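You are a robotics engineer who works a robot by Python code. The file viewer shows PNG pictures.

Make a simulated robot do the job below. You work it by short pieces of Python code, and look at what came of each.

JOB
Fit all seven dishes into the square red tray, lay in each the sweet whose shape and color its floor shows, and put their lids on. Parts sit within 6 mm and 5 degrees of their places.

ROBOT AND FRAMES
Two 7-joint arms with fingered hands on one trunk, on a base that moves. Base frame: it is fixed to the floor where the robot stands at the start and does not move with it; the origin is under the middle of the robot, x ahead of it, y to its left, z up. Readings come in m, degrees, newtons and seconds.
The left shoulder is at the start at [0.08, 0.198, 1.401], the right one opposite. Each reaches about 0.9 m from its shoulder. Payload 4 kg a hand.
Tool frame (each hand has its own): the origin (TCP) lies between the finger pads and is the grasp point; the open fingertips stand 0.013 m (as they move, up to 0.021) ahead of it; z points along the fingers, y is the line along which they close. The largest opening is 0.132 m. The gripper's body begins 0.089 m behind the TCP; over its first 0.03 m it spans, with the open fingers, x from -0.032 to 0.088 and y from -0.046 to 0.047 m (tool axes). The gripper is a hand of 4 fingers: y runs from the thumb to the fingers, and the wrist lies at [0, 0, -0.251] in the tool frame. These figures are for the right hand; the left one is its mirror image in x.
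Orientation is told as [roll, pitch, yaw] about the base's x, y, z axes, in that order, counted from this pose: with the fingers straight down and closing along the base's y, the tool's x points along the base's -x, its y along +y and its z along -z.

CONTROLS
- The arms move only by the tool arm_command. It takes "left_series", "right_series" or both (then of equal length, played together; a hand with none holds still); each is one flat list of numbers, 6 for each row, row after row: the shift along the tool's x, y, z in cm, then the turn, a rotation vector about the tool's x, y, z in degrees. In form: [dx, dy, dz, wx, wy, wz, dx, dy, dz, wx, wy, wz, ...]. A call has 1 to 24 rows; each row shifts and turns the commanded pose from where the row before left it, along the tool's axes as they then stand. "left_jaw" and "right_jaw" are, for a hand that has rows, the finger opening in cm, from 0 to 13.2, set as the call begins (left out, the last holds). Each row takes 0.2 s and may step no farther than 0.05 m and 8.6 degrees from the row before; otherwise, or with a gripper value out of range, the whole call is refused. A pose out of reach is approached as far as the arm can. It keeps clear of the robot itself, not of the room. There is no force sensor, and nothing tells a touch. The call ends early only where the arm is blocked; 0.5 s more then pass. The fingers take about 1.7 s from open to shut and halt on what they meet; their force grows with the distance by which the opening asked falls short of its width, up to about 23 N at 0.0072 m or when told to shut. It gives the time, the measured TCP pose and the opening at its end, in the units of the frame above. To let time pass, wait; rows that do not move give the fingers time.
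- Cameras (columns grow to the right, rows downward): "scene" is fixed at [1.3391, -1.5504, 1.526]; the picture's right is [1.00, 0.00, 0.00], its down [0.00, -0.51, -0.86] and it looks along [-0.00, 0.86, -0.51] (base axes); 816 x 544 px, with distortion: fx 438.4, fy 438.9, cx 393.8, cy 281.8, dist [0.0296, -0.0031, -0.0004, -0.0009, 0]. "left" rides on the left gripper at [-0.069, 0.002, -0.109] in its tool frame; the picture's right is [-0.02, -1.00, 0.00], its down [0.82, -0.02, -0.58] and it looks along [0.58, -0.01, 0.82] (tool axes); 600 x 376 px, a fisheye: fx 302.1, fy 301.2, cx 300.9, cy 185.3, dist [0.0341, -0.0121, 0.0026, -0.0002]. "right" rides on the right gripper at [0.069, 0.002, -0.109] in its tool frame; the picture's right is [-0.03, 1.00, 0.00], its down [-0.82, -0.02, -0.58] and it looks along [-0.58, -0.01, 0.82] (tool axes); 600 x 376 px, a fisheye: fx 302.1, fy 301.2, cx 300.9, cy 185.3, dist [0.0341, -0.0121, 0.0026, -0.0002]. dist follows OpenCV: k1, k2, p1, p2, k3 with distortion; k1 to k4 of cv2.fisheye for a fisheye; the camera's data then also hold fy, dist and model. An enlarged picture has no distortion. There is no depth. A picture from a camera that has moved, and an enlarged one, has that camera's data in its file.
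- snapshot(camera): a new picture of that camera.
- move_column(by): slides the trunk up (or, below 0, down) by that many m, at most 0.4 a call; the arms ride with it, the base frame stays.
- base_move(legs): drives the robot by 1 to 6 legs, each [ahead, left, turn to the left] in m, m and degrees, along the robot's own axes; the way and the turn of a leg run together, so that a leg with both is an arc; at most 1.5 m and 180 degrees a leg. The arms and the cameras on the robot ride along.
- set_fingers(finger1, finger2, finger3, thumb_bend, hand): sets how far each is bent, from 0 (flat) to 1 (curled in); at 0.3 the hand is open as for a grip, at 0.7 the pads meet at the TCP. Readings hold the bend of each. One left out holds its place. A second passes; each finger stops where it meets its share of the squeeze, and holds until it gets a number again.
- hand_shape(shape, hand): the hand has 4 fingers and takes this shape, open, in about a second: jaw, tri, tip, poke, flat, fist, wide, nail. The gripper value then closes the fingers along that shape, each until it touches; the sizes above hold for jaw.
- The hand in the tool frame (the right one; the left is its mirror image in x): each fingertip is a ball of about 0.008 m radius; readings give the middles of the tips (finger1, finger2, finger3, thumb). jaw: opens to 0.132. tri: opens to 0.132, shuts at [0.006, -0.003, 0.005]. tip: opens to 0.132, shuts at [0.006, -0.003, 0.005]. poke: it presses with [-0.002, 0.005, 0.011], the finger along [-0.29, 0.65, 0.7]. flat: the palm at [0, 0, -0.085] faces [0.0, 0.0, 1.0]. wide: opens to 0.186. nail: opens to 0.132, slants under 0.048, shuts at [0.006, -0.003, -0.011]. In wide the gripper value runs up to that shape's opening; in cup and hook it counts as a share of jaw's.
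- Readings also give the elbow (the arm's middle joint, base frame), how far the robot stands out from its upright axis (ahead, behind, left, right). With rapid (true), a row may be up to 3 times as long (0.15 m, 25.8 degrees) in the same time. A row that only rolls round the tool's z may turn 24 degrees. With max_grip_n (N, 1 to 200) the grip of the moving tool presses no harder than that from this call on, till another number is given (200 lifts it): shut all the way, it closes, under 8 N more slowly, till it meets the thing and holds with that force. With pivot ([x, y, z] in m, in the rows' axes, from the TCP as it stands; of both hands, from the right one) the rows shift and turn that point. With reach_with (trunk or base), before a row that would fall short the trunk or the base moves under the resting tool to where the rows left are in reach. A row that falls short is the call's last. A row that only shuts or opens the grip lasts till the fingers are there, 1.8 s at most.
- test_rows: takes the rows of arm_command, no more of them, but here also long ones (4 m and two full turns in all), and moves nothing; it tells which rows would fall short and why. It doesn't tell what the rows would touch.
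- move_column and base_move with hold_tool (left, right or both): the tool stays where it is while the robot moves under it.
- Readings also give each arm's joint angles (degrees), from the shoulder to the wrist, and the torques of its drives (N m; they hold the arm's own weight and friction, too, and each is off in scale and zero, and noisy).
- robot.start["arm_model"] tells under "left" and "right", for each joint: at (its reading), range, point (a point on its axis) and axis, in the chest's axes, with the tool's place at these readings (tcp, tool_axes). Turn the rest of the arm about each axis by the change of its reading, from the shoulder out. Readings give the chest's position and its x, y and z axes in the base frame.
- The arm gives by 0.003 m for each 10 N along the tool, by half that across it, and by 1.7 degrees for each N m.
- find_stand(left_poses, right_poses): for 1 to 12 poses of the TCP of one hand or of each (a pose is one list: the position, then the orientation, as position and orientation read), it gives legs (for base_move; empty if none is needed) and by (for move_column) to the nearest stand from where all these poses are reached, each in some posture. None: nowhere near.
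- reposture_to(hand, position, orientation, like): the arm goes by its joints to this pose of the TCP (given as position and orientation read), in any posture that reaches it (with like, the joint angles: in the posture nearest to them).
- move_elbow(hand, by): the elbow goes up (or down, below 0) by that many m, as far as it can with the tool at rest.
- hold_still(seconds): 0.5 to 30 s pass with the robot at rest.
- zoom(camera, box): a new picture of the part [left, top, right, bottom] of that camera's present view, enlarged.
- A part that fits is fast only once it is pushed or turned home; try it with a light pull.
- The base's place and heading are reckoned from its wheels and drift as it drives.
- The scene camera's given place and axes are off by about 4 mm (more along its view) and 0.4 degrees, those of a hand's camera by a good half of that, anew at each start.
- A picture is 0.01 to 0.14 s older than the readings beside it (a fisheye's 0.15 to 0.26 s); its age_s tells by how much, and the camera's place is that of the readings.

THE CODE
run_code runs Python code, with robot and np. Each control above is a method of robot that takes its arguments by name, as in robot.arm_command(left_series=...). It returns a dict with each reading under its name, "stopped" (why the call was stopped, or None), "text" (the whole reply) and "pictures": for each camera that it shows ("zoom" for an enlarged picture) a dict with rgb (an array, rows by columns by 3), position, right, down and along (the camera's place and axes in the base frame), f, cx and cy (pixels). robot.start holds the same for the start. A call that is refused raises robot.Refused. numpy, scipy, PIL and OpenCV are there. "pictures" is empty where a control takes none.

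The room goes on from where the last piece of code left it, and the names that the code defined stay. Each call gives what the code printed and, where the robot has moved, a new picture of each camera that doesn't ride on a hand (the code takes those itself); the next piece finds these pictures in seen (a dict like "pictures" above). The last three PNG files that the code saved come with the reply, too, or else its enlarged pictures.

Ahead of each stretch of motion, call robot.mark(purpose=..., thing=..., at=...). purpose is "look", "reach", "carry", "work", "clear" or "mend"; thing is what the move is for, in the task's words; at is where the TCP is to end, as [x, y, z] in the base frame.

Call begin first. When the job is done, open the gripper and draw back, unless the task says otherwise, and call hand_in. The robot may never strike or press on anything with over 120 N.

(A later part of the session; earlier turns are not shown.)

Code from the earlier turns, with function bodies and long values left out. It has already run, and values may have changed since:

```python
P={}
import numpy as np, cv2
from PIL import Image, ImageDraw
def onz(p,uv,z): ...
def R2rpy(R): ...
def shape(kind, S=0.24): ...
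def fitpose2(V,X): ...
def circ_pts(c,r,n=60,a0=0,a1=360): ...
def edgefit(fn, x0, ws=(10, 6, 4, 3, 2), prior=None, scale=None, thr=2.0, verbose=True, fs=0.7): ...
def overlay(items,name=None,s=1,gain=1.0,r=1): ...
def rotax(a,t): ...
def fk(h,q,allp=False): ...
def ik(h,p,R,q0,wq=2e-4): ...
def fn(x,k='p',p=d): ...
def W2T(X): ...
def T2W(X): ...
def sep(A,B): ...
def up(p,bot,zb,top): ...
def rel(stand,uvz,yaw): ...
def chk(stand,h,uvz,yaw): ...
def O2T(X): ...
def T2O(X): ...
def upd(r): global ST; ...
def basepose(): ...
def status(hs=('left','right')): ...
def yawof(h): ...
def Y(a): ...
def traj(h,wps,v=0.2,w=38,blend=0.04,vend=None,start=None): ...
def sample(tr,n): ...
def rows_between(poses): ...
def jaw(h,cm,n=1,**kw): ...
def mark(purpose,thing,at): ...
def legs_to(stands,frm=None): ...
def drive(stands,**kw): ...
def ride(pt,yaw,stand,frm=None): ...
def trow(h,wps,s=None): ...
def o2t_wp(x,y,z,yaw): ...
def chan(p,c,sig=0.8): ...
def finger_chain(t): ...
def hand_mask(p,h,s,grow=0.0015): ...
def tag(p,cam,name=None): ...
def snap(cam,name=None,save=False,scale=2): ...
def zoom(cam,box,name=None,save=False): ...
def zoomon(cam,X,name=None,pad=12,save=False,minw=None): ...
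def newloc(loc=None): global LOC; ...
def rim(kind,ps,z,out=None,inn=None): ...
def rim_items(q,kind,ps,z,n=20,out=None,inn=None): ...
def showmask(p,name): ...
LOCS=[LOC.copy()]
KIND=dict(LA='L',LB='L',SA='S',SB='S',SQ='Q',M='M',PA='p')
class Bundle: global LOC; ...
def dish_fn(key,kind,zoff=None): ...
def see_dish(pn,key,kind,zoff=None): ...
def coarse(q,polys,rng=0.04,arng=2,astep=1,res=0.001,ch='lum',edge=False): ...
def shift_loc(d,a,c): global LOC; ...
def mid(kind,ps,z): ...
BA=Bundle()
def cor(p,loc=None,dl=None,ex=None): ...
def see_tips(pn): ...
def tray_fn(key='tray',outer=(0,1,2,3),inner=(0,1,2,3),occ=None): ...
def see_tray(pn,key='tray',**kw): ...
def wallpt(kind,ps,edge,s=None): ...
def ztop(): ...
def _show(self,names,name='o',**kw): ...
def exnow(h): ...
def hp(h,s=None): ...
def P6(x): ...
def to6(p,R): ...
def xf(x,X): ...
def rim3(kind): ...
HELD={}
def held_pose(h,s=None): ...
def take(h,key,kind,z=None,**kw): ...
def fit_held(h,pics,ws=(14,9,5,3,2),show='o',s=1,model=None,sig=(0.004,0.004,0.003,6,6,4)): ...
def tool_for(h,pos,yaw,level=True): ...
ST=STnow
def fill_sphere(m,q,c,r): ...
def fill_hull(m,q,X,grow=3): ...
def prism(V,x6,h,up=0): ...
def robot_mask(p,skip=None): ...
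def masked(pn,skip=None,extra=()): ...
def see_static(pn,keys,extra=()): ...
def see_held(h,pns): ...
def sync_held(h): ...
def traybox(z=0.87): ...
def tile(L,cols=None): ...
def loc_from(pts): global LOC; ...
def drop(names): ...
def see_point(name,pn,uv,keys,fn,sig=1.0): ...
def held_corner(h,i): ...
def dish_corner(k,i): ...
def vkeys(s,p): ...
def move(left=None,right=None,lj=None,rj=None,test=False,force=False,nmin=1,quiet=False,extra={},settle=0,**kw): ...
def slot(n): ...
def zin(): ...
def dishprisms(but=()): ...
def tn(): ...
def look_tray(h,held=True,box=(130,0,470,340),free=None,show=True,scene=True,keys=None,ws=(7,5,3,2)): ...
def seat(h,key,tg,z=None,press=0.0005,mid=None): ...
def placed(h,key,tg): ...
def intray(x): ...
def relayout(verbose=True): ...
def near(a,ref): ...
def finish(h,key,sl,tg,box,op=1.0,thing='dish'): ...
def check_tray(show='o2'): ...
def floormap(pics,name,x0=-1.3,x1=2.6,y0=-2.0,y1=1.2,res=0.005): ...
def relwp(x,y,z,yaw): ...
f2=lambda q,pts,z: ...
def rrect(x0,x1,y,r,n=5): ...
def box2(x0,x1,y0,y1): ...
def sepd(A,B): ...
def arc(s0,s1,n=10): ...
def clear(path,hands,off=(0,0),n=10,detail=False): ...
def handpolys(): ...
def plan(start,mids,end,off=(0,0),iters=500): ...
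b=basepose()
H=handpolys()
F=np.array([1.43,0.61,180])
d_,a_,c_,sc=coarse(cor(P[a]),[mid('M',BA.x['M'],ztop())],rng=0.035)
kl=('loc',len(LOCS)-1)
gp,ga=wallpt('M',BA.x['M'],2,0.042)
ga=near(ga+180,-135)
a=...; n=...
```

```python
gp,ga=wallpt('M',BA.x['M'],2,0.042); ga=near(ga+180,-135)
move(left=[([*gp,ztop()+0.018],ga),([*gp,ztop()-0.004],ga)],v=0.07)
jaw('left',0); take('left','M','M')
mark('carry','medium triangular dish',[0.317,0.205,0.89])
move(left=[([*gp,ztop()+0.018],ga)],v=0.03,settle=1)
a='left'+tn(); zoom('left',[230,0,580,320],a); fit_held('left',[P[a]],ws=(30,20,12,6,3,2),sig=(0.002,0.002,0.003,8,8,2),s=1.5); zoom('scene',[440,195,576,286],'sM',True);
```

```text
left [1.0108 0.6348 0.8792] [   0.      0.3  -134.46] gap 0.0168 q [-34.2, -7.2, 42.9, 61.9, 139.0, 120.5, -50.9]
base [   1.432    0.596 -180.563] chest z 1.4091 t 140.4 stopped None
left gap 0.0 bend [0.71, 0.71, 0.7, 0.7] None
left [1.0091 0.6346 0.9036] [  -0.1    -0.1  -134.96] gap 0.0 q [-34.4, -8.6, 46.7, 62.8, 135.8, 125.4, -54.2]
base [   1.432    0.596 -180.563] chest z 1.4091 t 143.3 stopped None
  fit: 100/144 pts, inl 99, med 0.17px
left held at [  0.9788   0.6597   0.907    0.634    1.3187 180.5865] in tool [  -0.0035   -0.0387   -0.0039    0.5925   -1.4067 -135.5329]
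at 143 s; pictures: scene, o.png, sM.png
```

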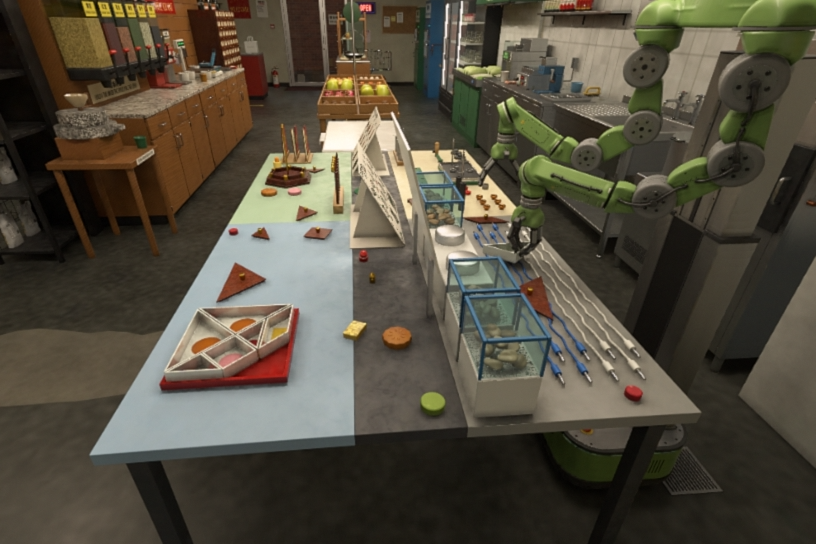

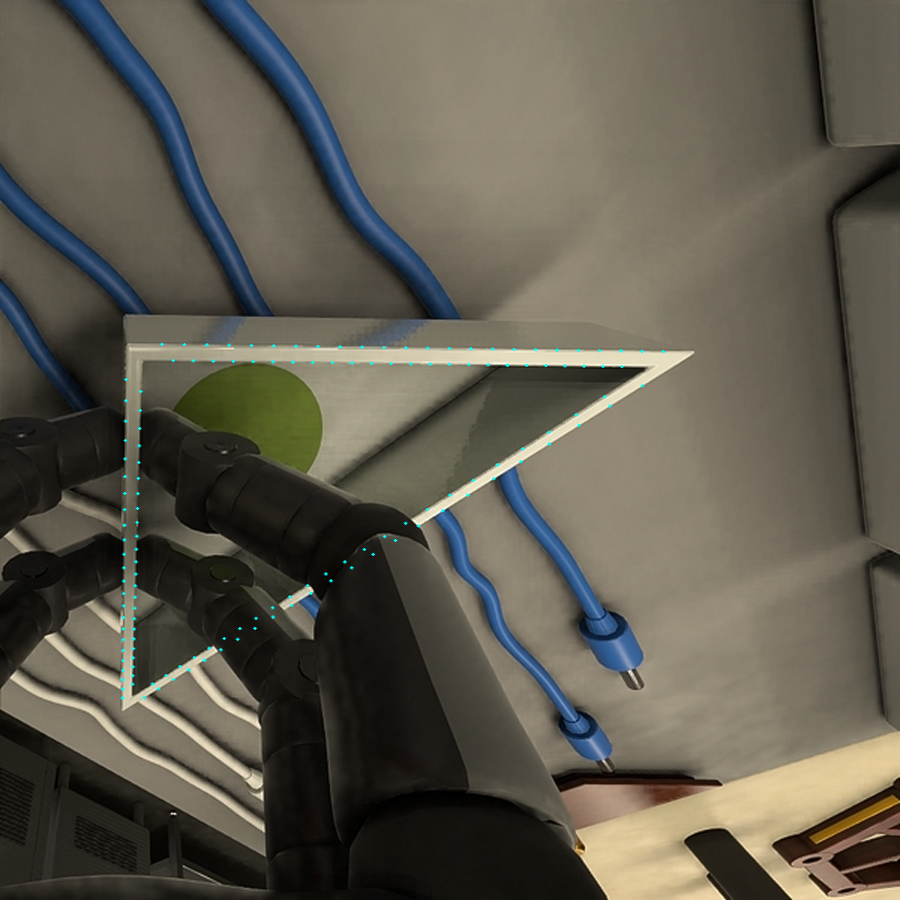

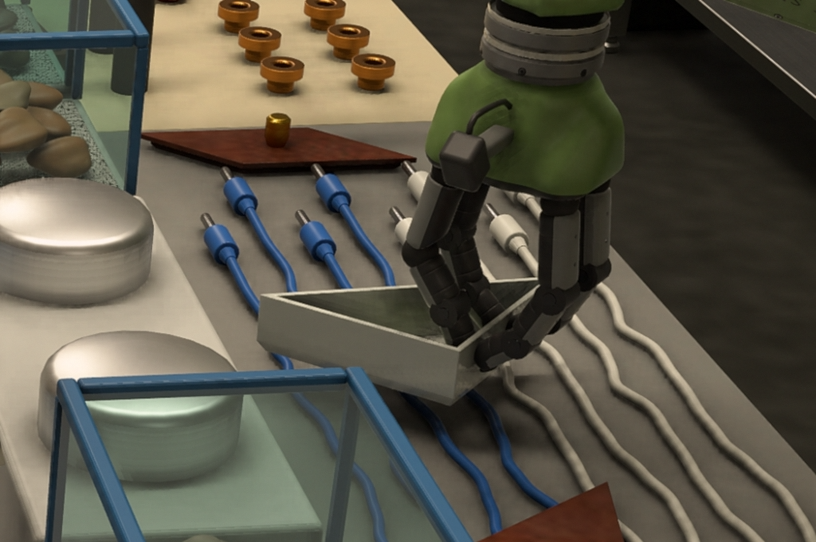

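```python
def cyl_items(q,c,r,z0,z1,ch,pol=1,n=48,bev=0.001):
    """outline of an upright cylinder: far half of the top rim, near half of the foot, both sides"""
    az=np.degrees(np.arctan2(*(q['position'][:2]-c[:2])[::-1])); d=np.linalg.norm(q['position'][:2]-c[:2]); h=np.degrees(np.arccos(min(1,r/d))) if d>r else 0
    out=[(q,*circ_pts([c[0],c[1],z1-bev*0.5],r-bev*0.2,n,az+h+8,az+360-h-8),ch,pol)]
    if h>25: out.append((q,*circ_pts([c[0],c[1],z0+bev*0.5],r-bev*0.2,n//2,az-h+12,az+h-12),ch,pol))
    return out
ZT=BA.x['zt'][0]
SW={}
zoom('scene',[570,350,706,441],'sRB'); zoom('scene',[200,170,336,261],'sRA')
for nm,pn,uv,r0,h0,ch in (('redB','sRB',(383,258),0.0155,0.016,'rg'),('redA','s_a',(172,33),0.0155,0.016,'rg'),('green','s_c',(675,364),0.025,0.018,'yel'),('moonA','s_b',(462,330),0.035,0.018,'red'),('pink','s_d',(327,238),0.029,0.018,'rg'),('moonB','s_d',(175,240),0.035,0.018,'rg')):
    q=cor(P[pn]); c=onz(q,[uv],ZT+h0)[0]
    fn=lambda x:cyl_items(q,x[:2],x[2],ZT,ZT+x[3],ch)
    x=edgefit(fn,[c[0],c[1],r0,h0],scale=[1e-3]*4,ws=(12,8,5,3),thr=1); SW[nm]=x; print(nm,x)
    SW[nm+'_it']=fn(x)
overlay([it for k in list(SW) if k.endswith('_it') for it in SW.pop(k)],'o')
# floor marks
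def mark_fit(pn,x6,c0,r0,ch):
    q=BA.pic(P[pn]); fn=lambda x:[(q,xf(x6,circ_pts([x[0],x[1],-0.030],x[2])[0]),circ_pts([0,0,0],1)[1]@P6(x6)[1].T,ch,1)]
    x=edgefit(fn,[*c0,r0],scale=[1e-3]*3,ws=(20,12,6,3),thr=1.5); return x,fn(x)
its=[]
for pn,k,r0,ch in (('L1z','SB',0.016,'rg'),('right67.4','SQ',0.029,'rg'),('left67.4','LB',0.035,'red'),('left139.0','M',0.025,'yel')):
    V=shape(KIND[k]); L=np.array([np.linalg.norm(V[(i+1)%3]-V[(i+2)%3]) for i in range(3)]); ic=(L@V[:3])/L.sum() if KIND[k]!='Q' else np.zeros(2)
    x,it=mark_fit(pn,np.r_[BA.x[k][:2],ztop(),0,0,BA.x[k][2]],ic,r0,ch); print(k,'incentre',ic,'mark',x); its+=it
overlay(its,'o2');
```

```text
fit: 38/72 pts, inl 33, med 0.23px
redB [1.052  0.0564 0.016  0.0108]
  fit: 72/72 pts, inl 72, med 0.08px
redA [0.0374 0.957  0.0145 0.0178]
  fit: 72/72 pts, inl 72, med 0.15px
green [0.6306 0.0608 0.025  0.0161]
  fit: 72/72 pts, inl 56, med 0.74px
moonA [0.5777 0.2793 0.0341 0.0189]
  fit: 72/72 pts, inl 72, med 0.07px
pink [0.2132 1.3835 0.0283 0.0185]
  fit: 72/72 pts, inl 72, med 0.23px
moonB [0.0998 1.3834 0.0336 0.0182]
  fit: 60/60 pts, inl 56, med 0.10px
SB incentre [0.     0.0049] mark [-0.0001  0.0047  0.0149]
  fit: 39/60 pts, inl 39, med 0.06px
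SQ incentre [0. 0.] mark [0.     0.0001 0.028 ]
  fit: 35/60 pts, inl 35, med 0.04px
LB incentre [0.     0.0097] mark [-0.0002  0.01    0.034 ]
  fit: 36/60 pts, inl 36, med 0.04px
M incentre [0.     0.0069] mark [-0.      0.0067  0.0229]
at 143 s; pictures: o.png, o2.png
```

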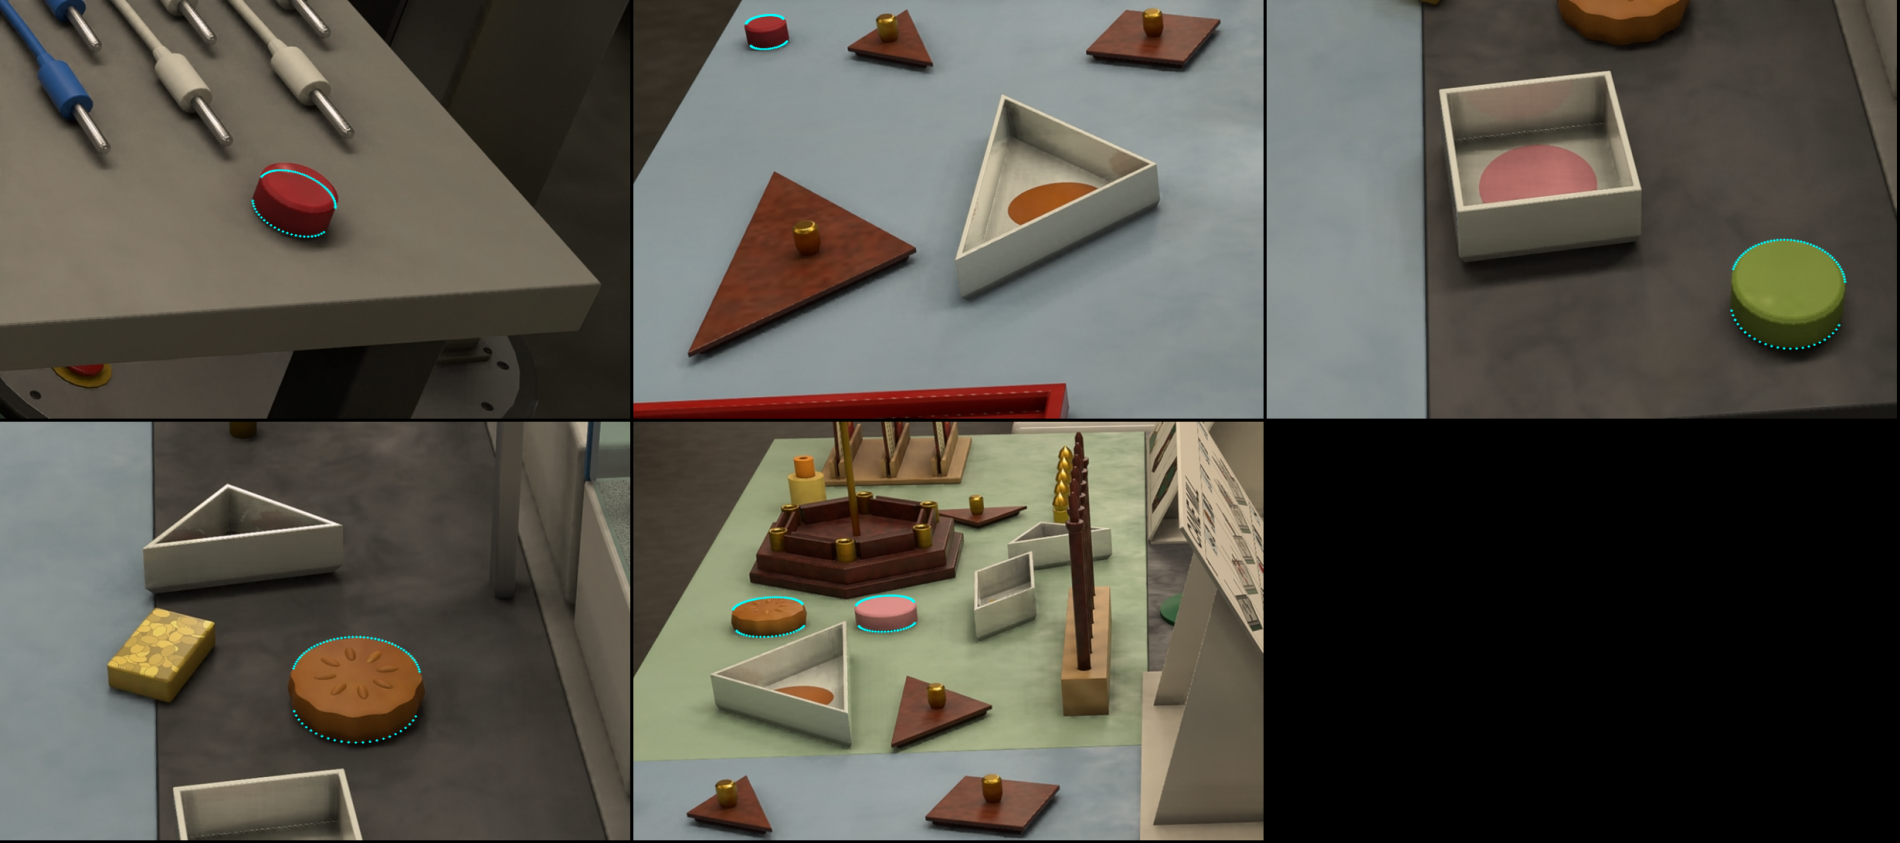

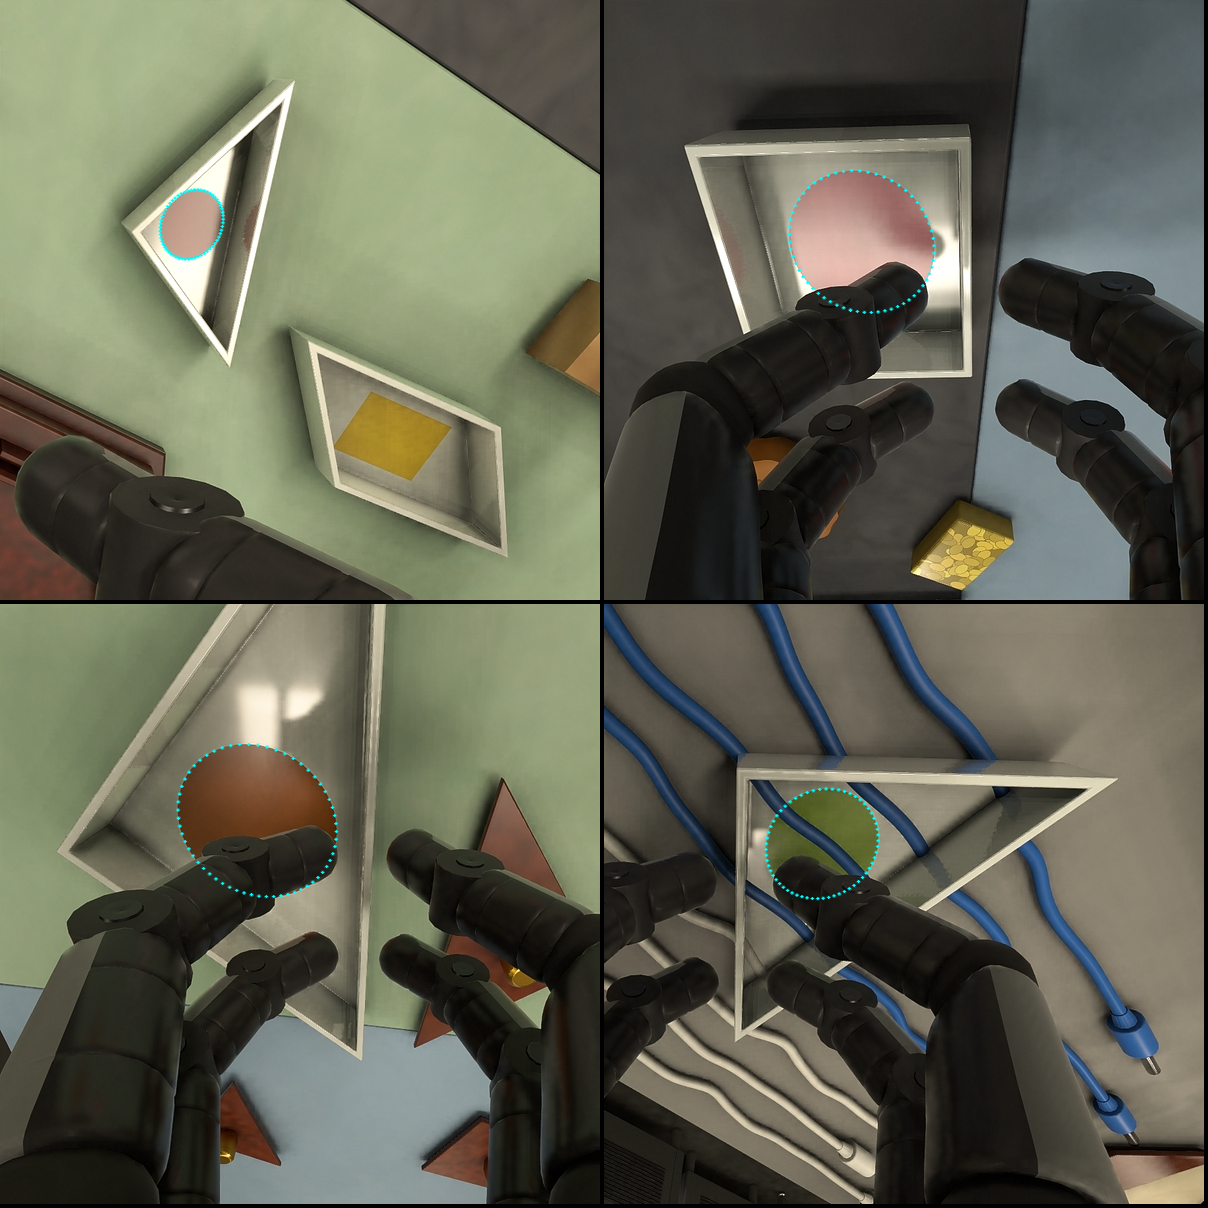

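```python
wl=[([1.015,0.63,0.95],-135,0.1),([1.09,0.45,0.98],-95),relwp(0.30,0.45,1.0,135)]
wr=[relwp(0.435,-0.243,0.96,-5)]
if move(left=wl,right=wr,test=True):
    mark('carry','medium triangular dish',[0.317,0.205,0.89])
    move(left=wl,right=wr,rj=4.4,w=41,settle=1); print(ST['right_fingertips'],ST['right_bend'])
    a='left'+tn(); zoom('left',[230,0,580,320],a); fit_held('left',[P[a]],ws=(20,12,6,3,2),sig=(0.002,0.002,0.003,8,8,2),show=None)
    snap('right','Rt',True); zoomon('scene',[hp('right')[0]+[0,0,0.03]],'sRt',save=True)
```

```text
17 rows: left hand would fall short: row 11, 12, 13, 14, 15, 16, 17 (row 11: the arm would meet the robot's body; short by 0.02 m and 3.0 degrees; another posture of the arm reaches the last pose; with reach_with the robot looks for a place from which the rows are in reach)
at 143 s; pictures: scene
```

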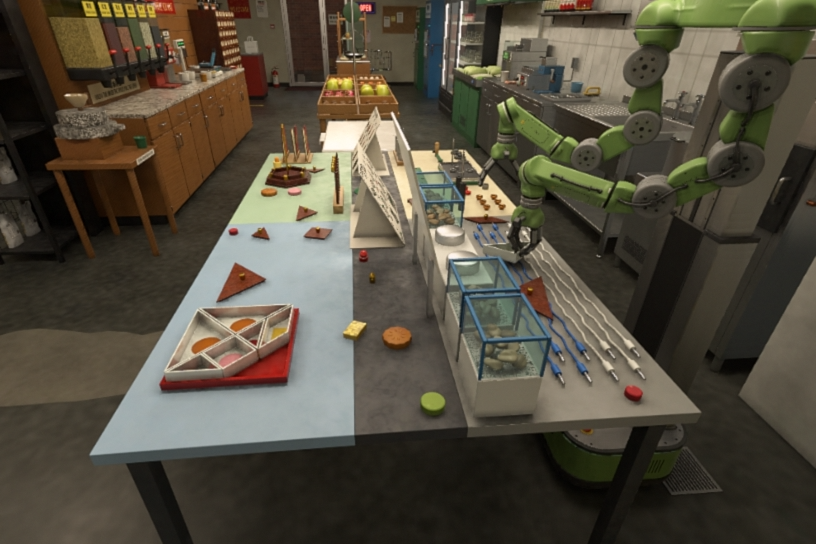

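```python
wl=[([1.012,0.63,0.945],-135,0.1),([1.015,0.42,0.955],-105),([1.04,0.25,0.965],-75),relwp(0.32,0.47,0.975,135)]
if move(left=wl,right=wr,test=True):
    mark('carry','medium triangular dish',[0.317,0.205,0.89])
    move(left=wl,right=wr,rj=4.4,w=41,settle=1); print(ST['right_fingertips'],ST['right_bend'])
    a='left'+tn(); zoom('left',[230,0,580,320],a); fit_held('left',[P[a]],ws=(20,12,6,3,2),sig=(0.002,0.002,0.003,8,8,2),show=None)
    snap('right','Rt',True); zoomon('scene',[hp('right')[0]+[0,0,0.03]],'sRt',save=True)
```

```text
18 rows: in reach
left [1.1118 0.1305 0.975 ] [ -0.2    0.2  -45.56] gap 0.0 q [48.7, -24.8, 62.5, 73.9, 122.4, 145.1, -61.4]
right [0.9995 0.8438 0.9589] [  0.1    0.   174.34] gap 0.0435 q [8.0, -27.6, 66.6, 68.2, 128.5, 136.8, 35.6]
base [   1.432    0.596 -180.563] chest z 1.4117 t 148.1 stopped None
[[0.0184, 0.0301, 0.0044], [-0.0183, 0.03, 0.0055], [-0.0179, -0.0285, 0.0053], [0.018, -0.0295, 0.0052]] [0.57, 0.57, 0.57, 0.57]
  fit: 100/144 pts, inl 88, med 0.15px
left held at [  1.0866   0.1003   0.9723   0.8448   4.1621 -89.7633] in tool [  -0.0046   -0.0387    0.0024    1.0241   -4.037  -135.7849]
at 148 s; pictures: scene, Rt.png, sRt.png
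```

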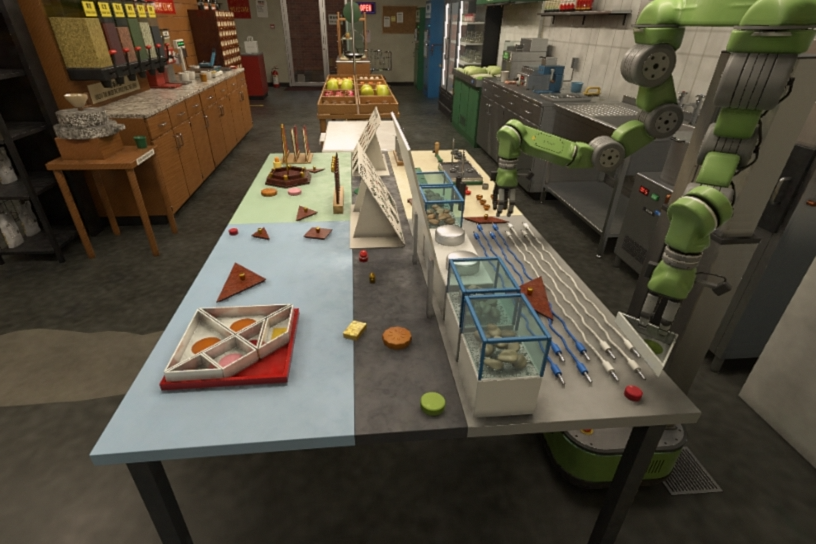

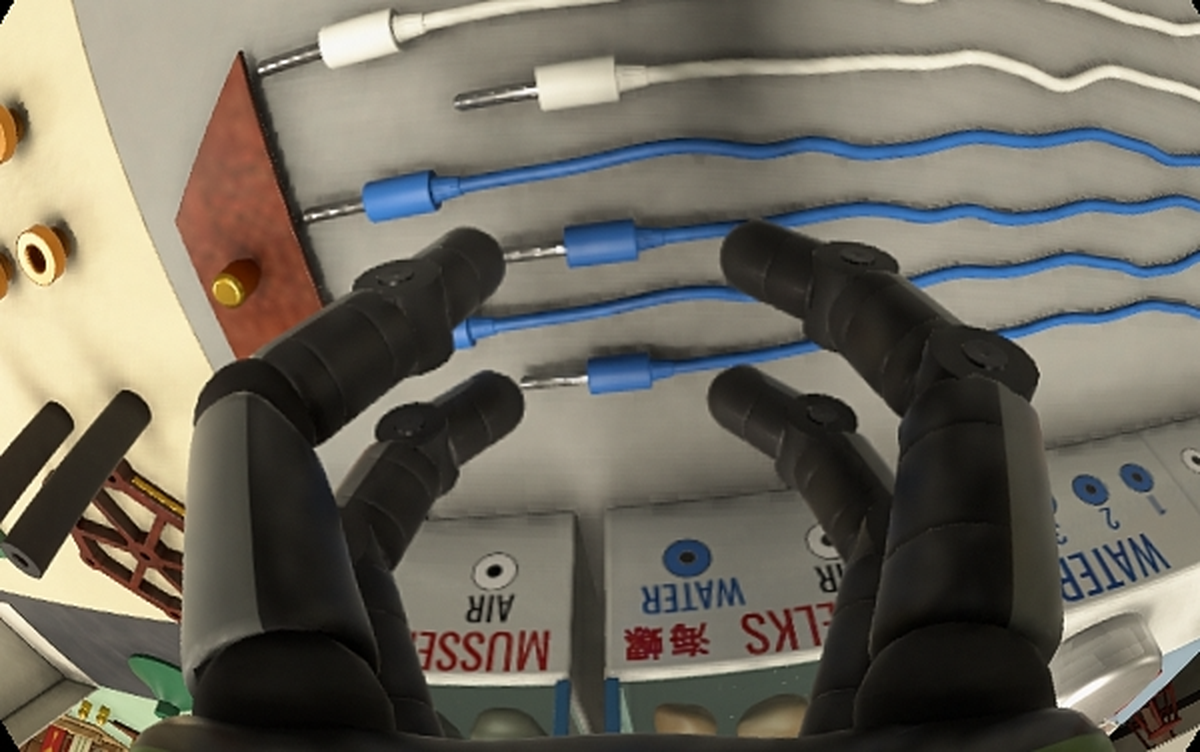

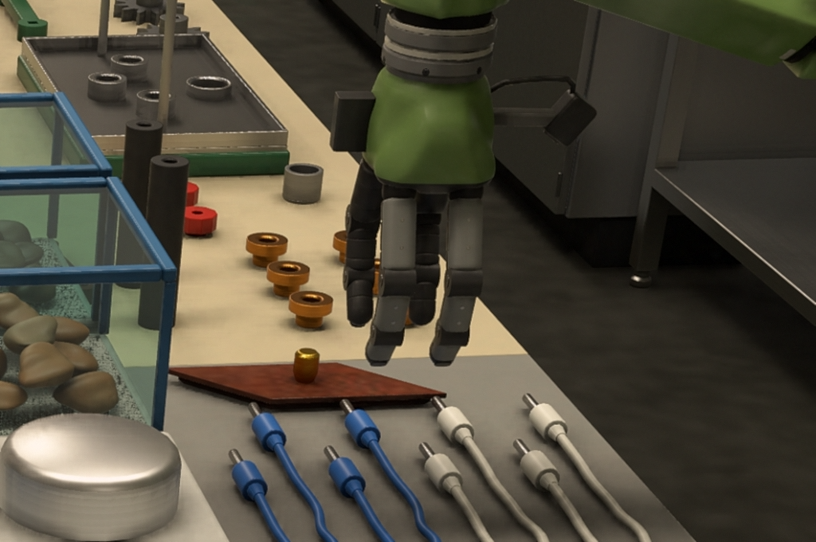

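```python
print(ST['right_shape'],ST['stands out'])
b=basepose(); b[2]=near(b[2],180); Rb=np.array([0.848,-0.425,95])
path=[b,(1.52,0.24,170),(1.511,-0.101,122),(1.121,-0.337,119),Rb]
c=clear(path,handpolys(),(0,0),14,True); print({k:round(float(v),3) for k,v in c.items()})
if min(c.values())>0.05:
    mark('reach','red sweet',[1.054,0.055,0.87])
    drive(path[1:]); newloc(); upd(robot.hold_still(seconds=0.5))
    a='left'+tn(); zoom('left',[230,0,580,320],a); fit_held('left',[P[a]],ws=(20,12,6,3,2),sig=(0.002,0.002,0.003,8,8,2),show=None)
    snap('right','right'+tn(),True)
```

```text
tip [0.496, 0.275, 0.54, 0.314]
{'leg': 0.069, 'leg0': 0.601, 'sign': 0.073, 'wallA': 0.279, 'wallB': 0.597, 'wallC': 0.3, 'top': 0.299, 'tank0': 0.044, 'hw0': 0.681, 'tank1': 0.106, 'hw1': 0.601}
at 148 s; pictures: none, as the robot has not moved
```

```python
mark('reach','red sweet',[1.054,0.055,0.87])
drive(path[1:]); newloc(); upd(robot.hold_still(seconds=0.5))
a='left'+tn(); zoom('left',[230,0,580,320],a); fit_held('left',[P[a]],ws=(20,12,6,3,2),sig=(0.002,0.002,0.003,8,8,2),show=None)
snap('right','right'+tn(),True);
```

```text
legs [[-0.1203, 0.3467, -9.44], [-0.1887, 0.2963, -48.0], [-0.0054, 0.4559, -3.0], [-0.0044, 0.2889, -24.0]]
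left [ 0.3509 -0.1584  0.9736] [   0.      0.3  -129.76] gap 0.0 q [48.7, -24.7, 62.3, 73.9, 122.5, 145.0, -61.3]
right [1.0491 0.0236 0.9599] [ 0.    0.2  90.14] gap 0.0435 q [7.9, -27.7, 66.6, 68.4, 128.4, 136.8, 35.6]
base [ 0.846 -0.432 95.237] chest z 1.4118 t 157.7 stopped None
  fit: 101/144 pts, inl 92, med 0.25px
left held at [   0.3185   -0.1371    0.9707   -0.1762    4.1516 -173.5093] in tool [  -0.0047   -0.0389    0.0033    0.0546   -4.0524 -136.2857]
at 158 s; pictures: scene, right158.2.png
```

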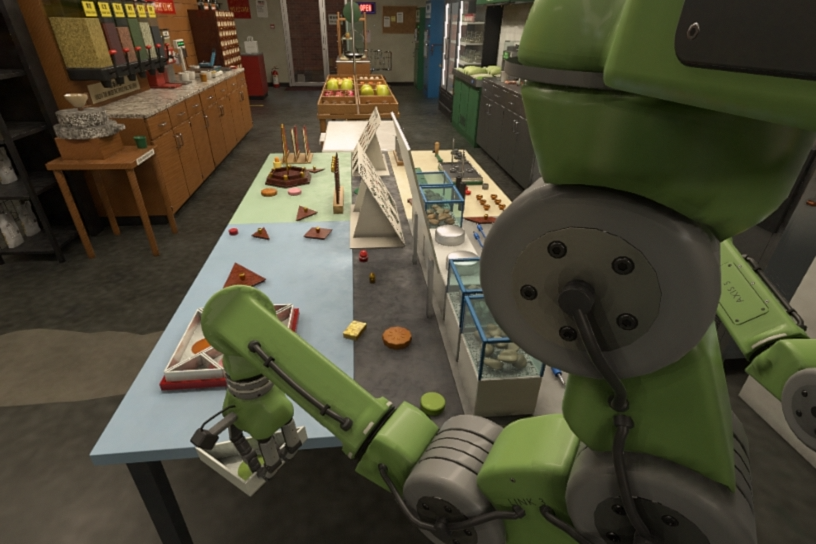

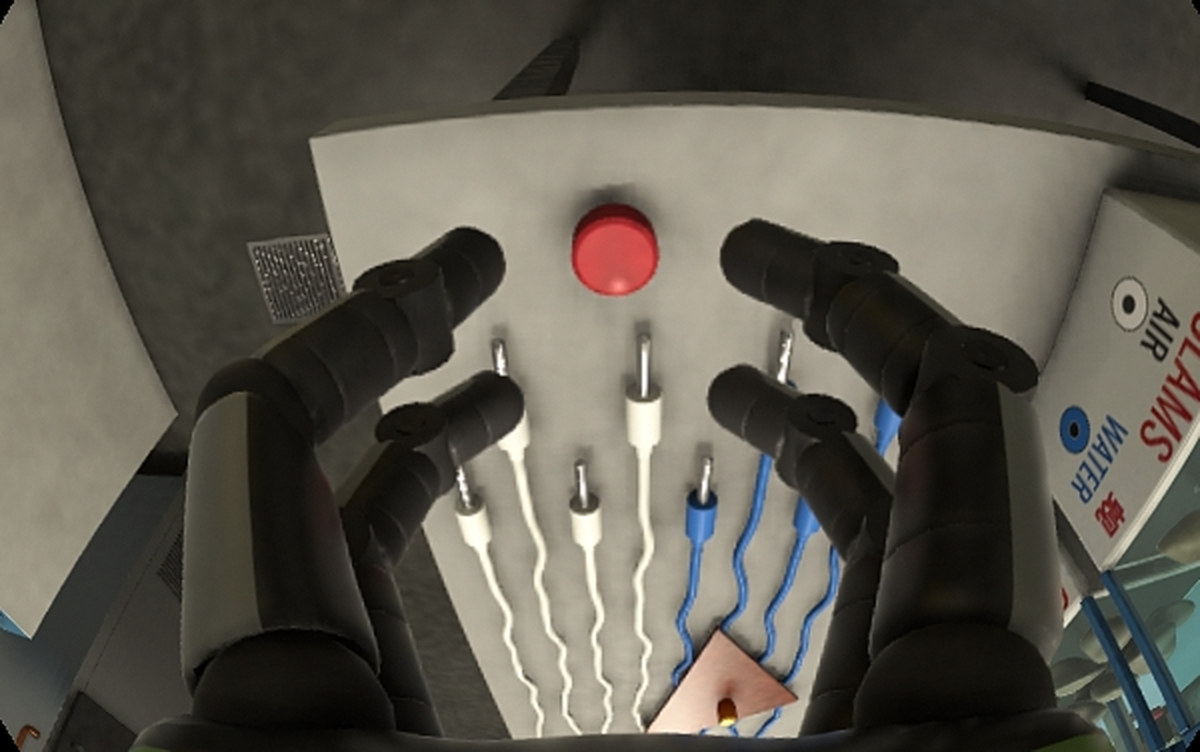

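```python
Image.fromarray(np.hstack([P['left148.1']['rgb'],P[a]['rgb']])).save('cmp.png')
print(ST['left_fingertips'])
for s_ in (-0.018,0.018):
    p,R=HELD['left']['rel']; nrm=R[:,2]; print('rim z at tip',p[2]-(nrm[0]*(s_-p[0])+nrm[1]*(0-p[1]))/nrm[2])
def top_fit(pn,c0,r0,h0,ch,z0=None,ws=(14,8,5,3),thr=1,fixh=False,masks=True):
    q=BA.pic(masked(pn)) if masks else BA.pic(P[pn]); z0=ZT if z0 is None else z0
    fn=lambda x:cyl_items(q,x[:2],x[2],z0,z0+x[3],ch)
    x=edgefit(fn,[c0[0],c0[1],r0,h0],scale=[1e-3]*4,ws=ws,thr=thr,prior=lambda x:[(x[3]-h0)/(1e-5 if fixh else 0.001)]); return x,fn(x)
b_='rb'+tn(); zoom('right',[258,80,358,170],b_)
c0=onz(cor(P['right'+tn()]),[(616/2,254/2)],ZT+0.016)[0]
x,it=top_fit(b_,c0,0.015,0.016,'rg'); print(x); overlay(it,'o');
```

```text
[[-0.0178, 0.0069, 0.006], [0.0175, 0.005, 0.0036], [0.0181, -0.0077, 0.0048], [-0.019, -0.0053, 0.0041]]
rim z at tip 0.0020118339042089024
rim z at tip 0.00019213506897969735
  fit: 72/72 pts, inl 72, med 0.12px
[1.049  0.0445 0.0162 0.0153]
at 158 s; pictures: cmp.png, o.png
```

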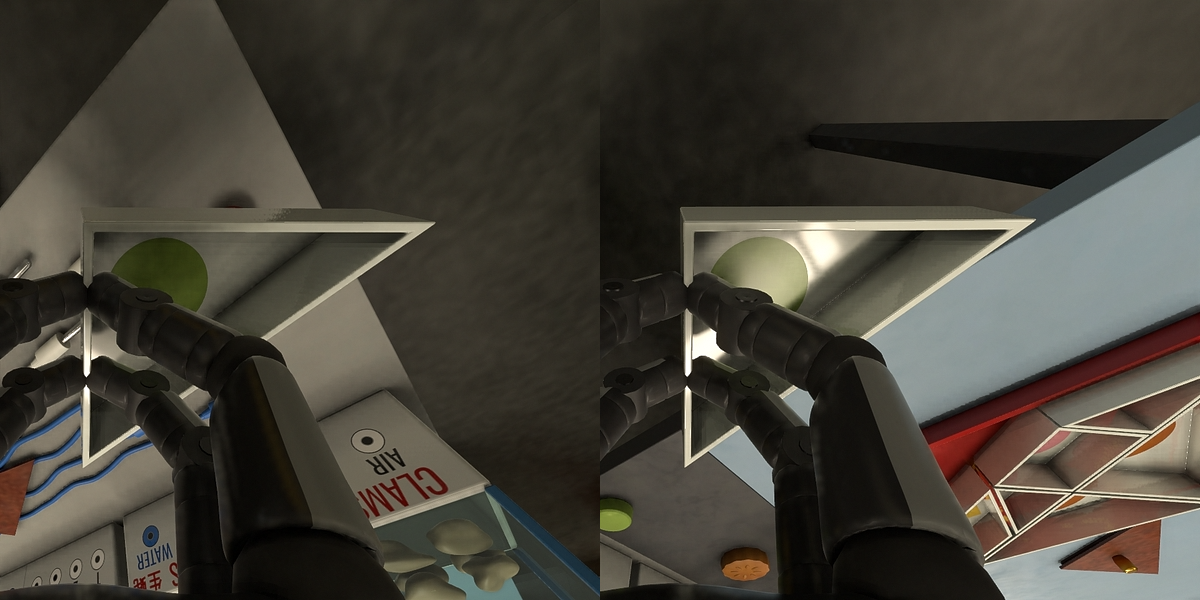

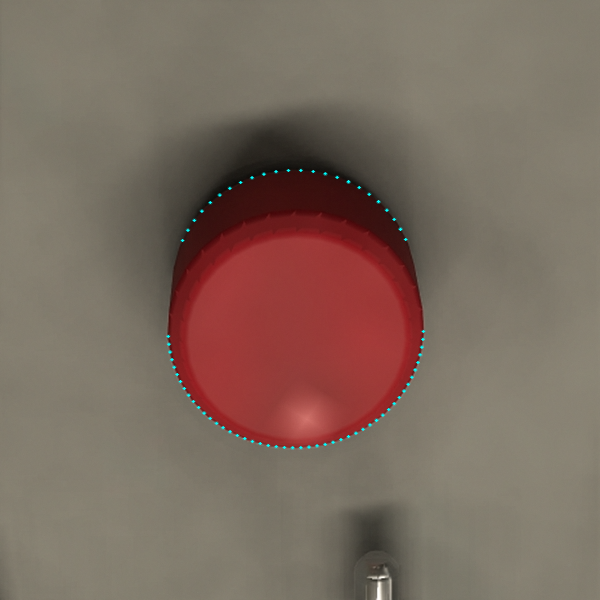

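```python
shift_loc(x[:2]-np.array([1.0525,0.0545]),0,np.array([1.0525,0.0545])); c=np.array([1.0525,0.0545])
mark('reach','red sweet',[*c,ZT+0.0165])
move(right=[([*c,ZT+0.05],90),([*c,ZT+0.0165],90,0.07)],v=0.15)
jaw('right',0,max_grip_n=10); print(ST['right_fingertips'])
mark('carry','red sweet',[0.136,0.19,0.905])
move(right=[([*c,ZT+0.05],90)],v=0.1,settle=1); print(ST['right_fingertips'])
def held_sweet(h,r,hh,ch,c0=(0,0),zb=0.0165,show='o',box=(230,100,390,240),pn=None):
    """sweet in the hand: middle (tool x,y) and how far its foot is beyond the TCP"""
    if pn is None: pn='hs'+h+tn(); zoom(h,box,pn)
    q=BA.pic(P[pn]); tp,tR=q['toolT']
    def fn(x):
        c=tp+tR@np.array([x[0],x[1],x[2]]); return cyl_items(q,c[:2],r,c[2],c[2]+hh,ch,n=72)
    x=edgefit(fn,[*c0,zb],scale=[1e-3]*3,ws=(16,10,6,3),thr=1,prior=lambda x:[(x[0]-c0[0])/0.001,(x[2]-zb)/0.003]); print('sweet in tool',x.round(4))
    if show: overlay(fn(x),show)
    return x
held_sweet('right',0.0162,0.0155,'rg');
```

```text
right [1.0524 0.0549 0.8668] [ 0.1   0.2  90.14] gap 0.0436 q [7.4, -16.1, 47.6, 65.0, 139.7, 119.1, 47.4]
base [ 0.849 -0.423 95.237] chest z 1.4051 t 159.9 stopped None
right gap 0.008 bend [0.69, 0.69, 0.7, 0.68] None
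[[0.0179, 0.01, 0.0044], [-0.0181, 0.0103, 0.0046], [-0.0181, -0.0109, 0.0037], [0.0189, -0.0093, 0.004]]
right [1.0515 0.0555 0.9   ] [ 0.   -0.1  89.44] gap 0.008 q [7.4, -18.3, 52.9, 66.7, 135.4, 126.2, 43.7]
base [ 0.849 -0.423 95.237] chest z 1.4051 t 163.5 stopped None
[[0.0179, 0.01, 0.0044], [-0.0182, 0.0079, 0.0031], [-0.0185, -0.0087, 0.0042], [0.0201, -0.0092, 0.0035]]
  fit: 22/108 pts, inl 21, med 0.16px
sweet in tool [-0.0007 -0.0007  0.0163]
at 163 s; pictures: scene, o.png
```

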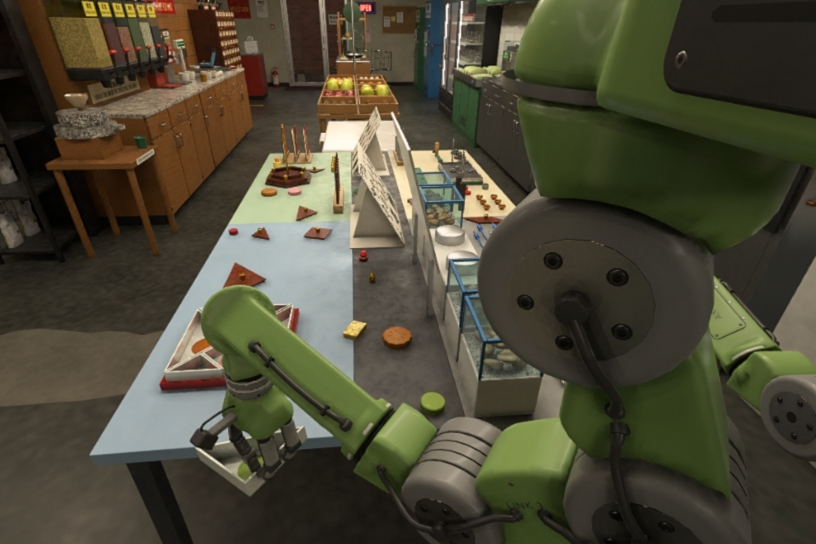

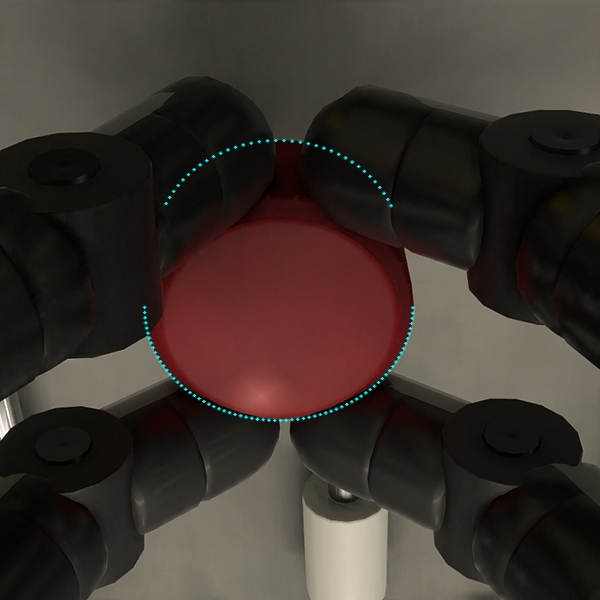

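```python
E=np.array([0.31,-0.25,90.])
move(right=[([*c-[0,0.03],0.95],90)],v=0.15)
path=[basepose(),(0.74,-0.50,92),(0.38,-0.49,90),E]
cc=clear(path,handpolys(),(0,0),14,True); print({k:round(float(v),3) for k,v in cc.items()})
if min(cc.values())>0.03:
    mark('carry','medium triangular dish',[0.317,0.205,0.89])
    drive(path[1:]); newloc()
    tg=slot('M'); p1,R1=tool_for('left',[*tg[:2],zin()+0.055],tg[2]); print(p1,R2rpy(R1))
    w=[([0.02,0.17,0.97],-115),(p1+[-0.08,0.0,0.012],R1),(p1,R1,0.12)]
    move(left=w,settle=2); snap('left','left'+tn(),True); snap('right','right'+tn(),True)
```

```text
right [1.053  0.0259 0.9504] [-0.1  -0.2  90.14] gap 0.0081 q [7.8, -28.6, 64.2, 72.4, 127.7, 137.7, 35.0]
base [ 0.849 -0.423 95.237] chest z 1.4051 t 164.7 stopped None
{'leg': 0.23, 'leg0': 0.068, 'sign': 0.428, 'wallA': 0.256, 'wallB': 0.209, 'wallC': 1.091, 'top': 0.28, 'tank0': 0.284, 'hw0': 0.676, 'tank1': -0.027, 'hw1': 0.794}
at 165 s; pictures: scene
```

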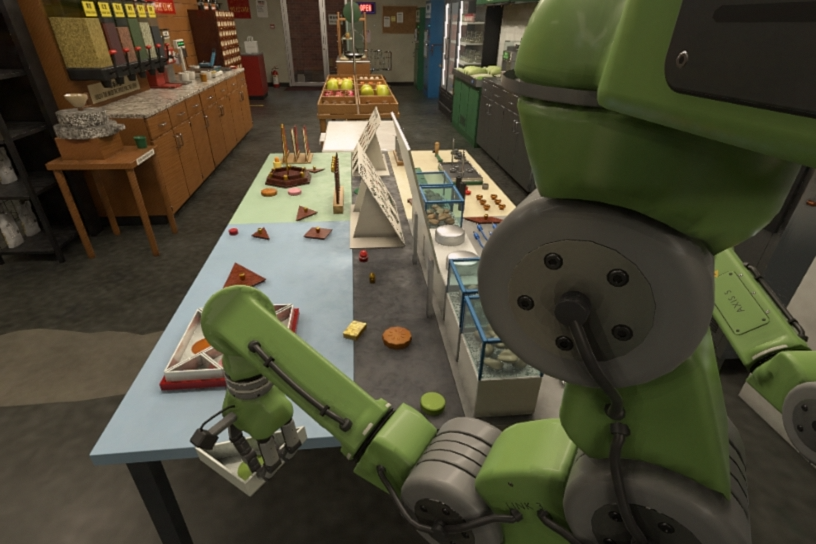

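```python
path=[basepose(),(0.74,-0.505,92),(0.32,-0.50,90),E]
cc=clear(path,handpolys(),(0,0),14,True); print({k:round(float(v),3) for k,v in cc.items()})
if min(cc.values())>0.0:
    mark('carry','medium triangular dish',[0.317,0.205,0.89])
    drive(path[1:]); newloc()
    tg=slot('M'); p1,R1=tool_for('left',[*tg[:2],zin()+0.055],tg[2]); print(p1,R2rpy(R1))
    w=[([0.02,0.17,0.97],-115),(p1+[-0.08,0.0,0.012],R1),(p1,R1,0.12)]
    move(left=w,settle=2); snap('left','left'+tn(),True); snap('right','right'+tn(),True)
```

```text
{'leg': 0.231, 'leg0': 0.068, 'sign': 0.428, 'wallA': 0.251, 'wallB': 0.177, 'wallC': 1.091, 'top': 0.28, 'tank0': 0.285, 'hw0': 0.67, 'tank1': 0.011, 'hw1': 0.788}
legs [[-0.0754, 0.1142, -3.24], [0.0123, 0.4199, -2.0], [0.25, 0.01, 0.0]]
left [-0.1635  0.0601  0.9755] [  -0.3     0.3  -134.46] gap 0.0 q [48.8, -25.1, 63.3, 74.1, 121.1, 146.7, -62.8]
right [0.5465 0.1725 0.9502] [-0.   -0.2  85.24] gap 0.008 q [7.8, -28.9, 64.3, 72.6, 127.6, 137.8, 34.9]
base [ 0.305 -0.253 90.337] chest z 1.4062 t 170.2 stopped None
[0.3176 0.2079 0.948 ] [ -2.8424  -2.8901 -91.1614]
left [0.3165 0.2095 0.9467] [ -2.8   -3.3  -91.56] gap 0.0 q [-29.8, 5.3, 34.8, 68.1, 119.5, 147.0, 58.1]
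base [ 0.305 -0.252 90.337] chest z 1.41 t 174.5 stopped None
at 175 s; pictures: scene, left174.5.png, right174.5.png
```

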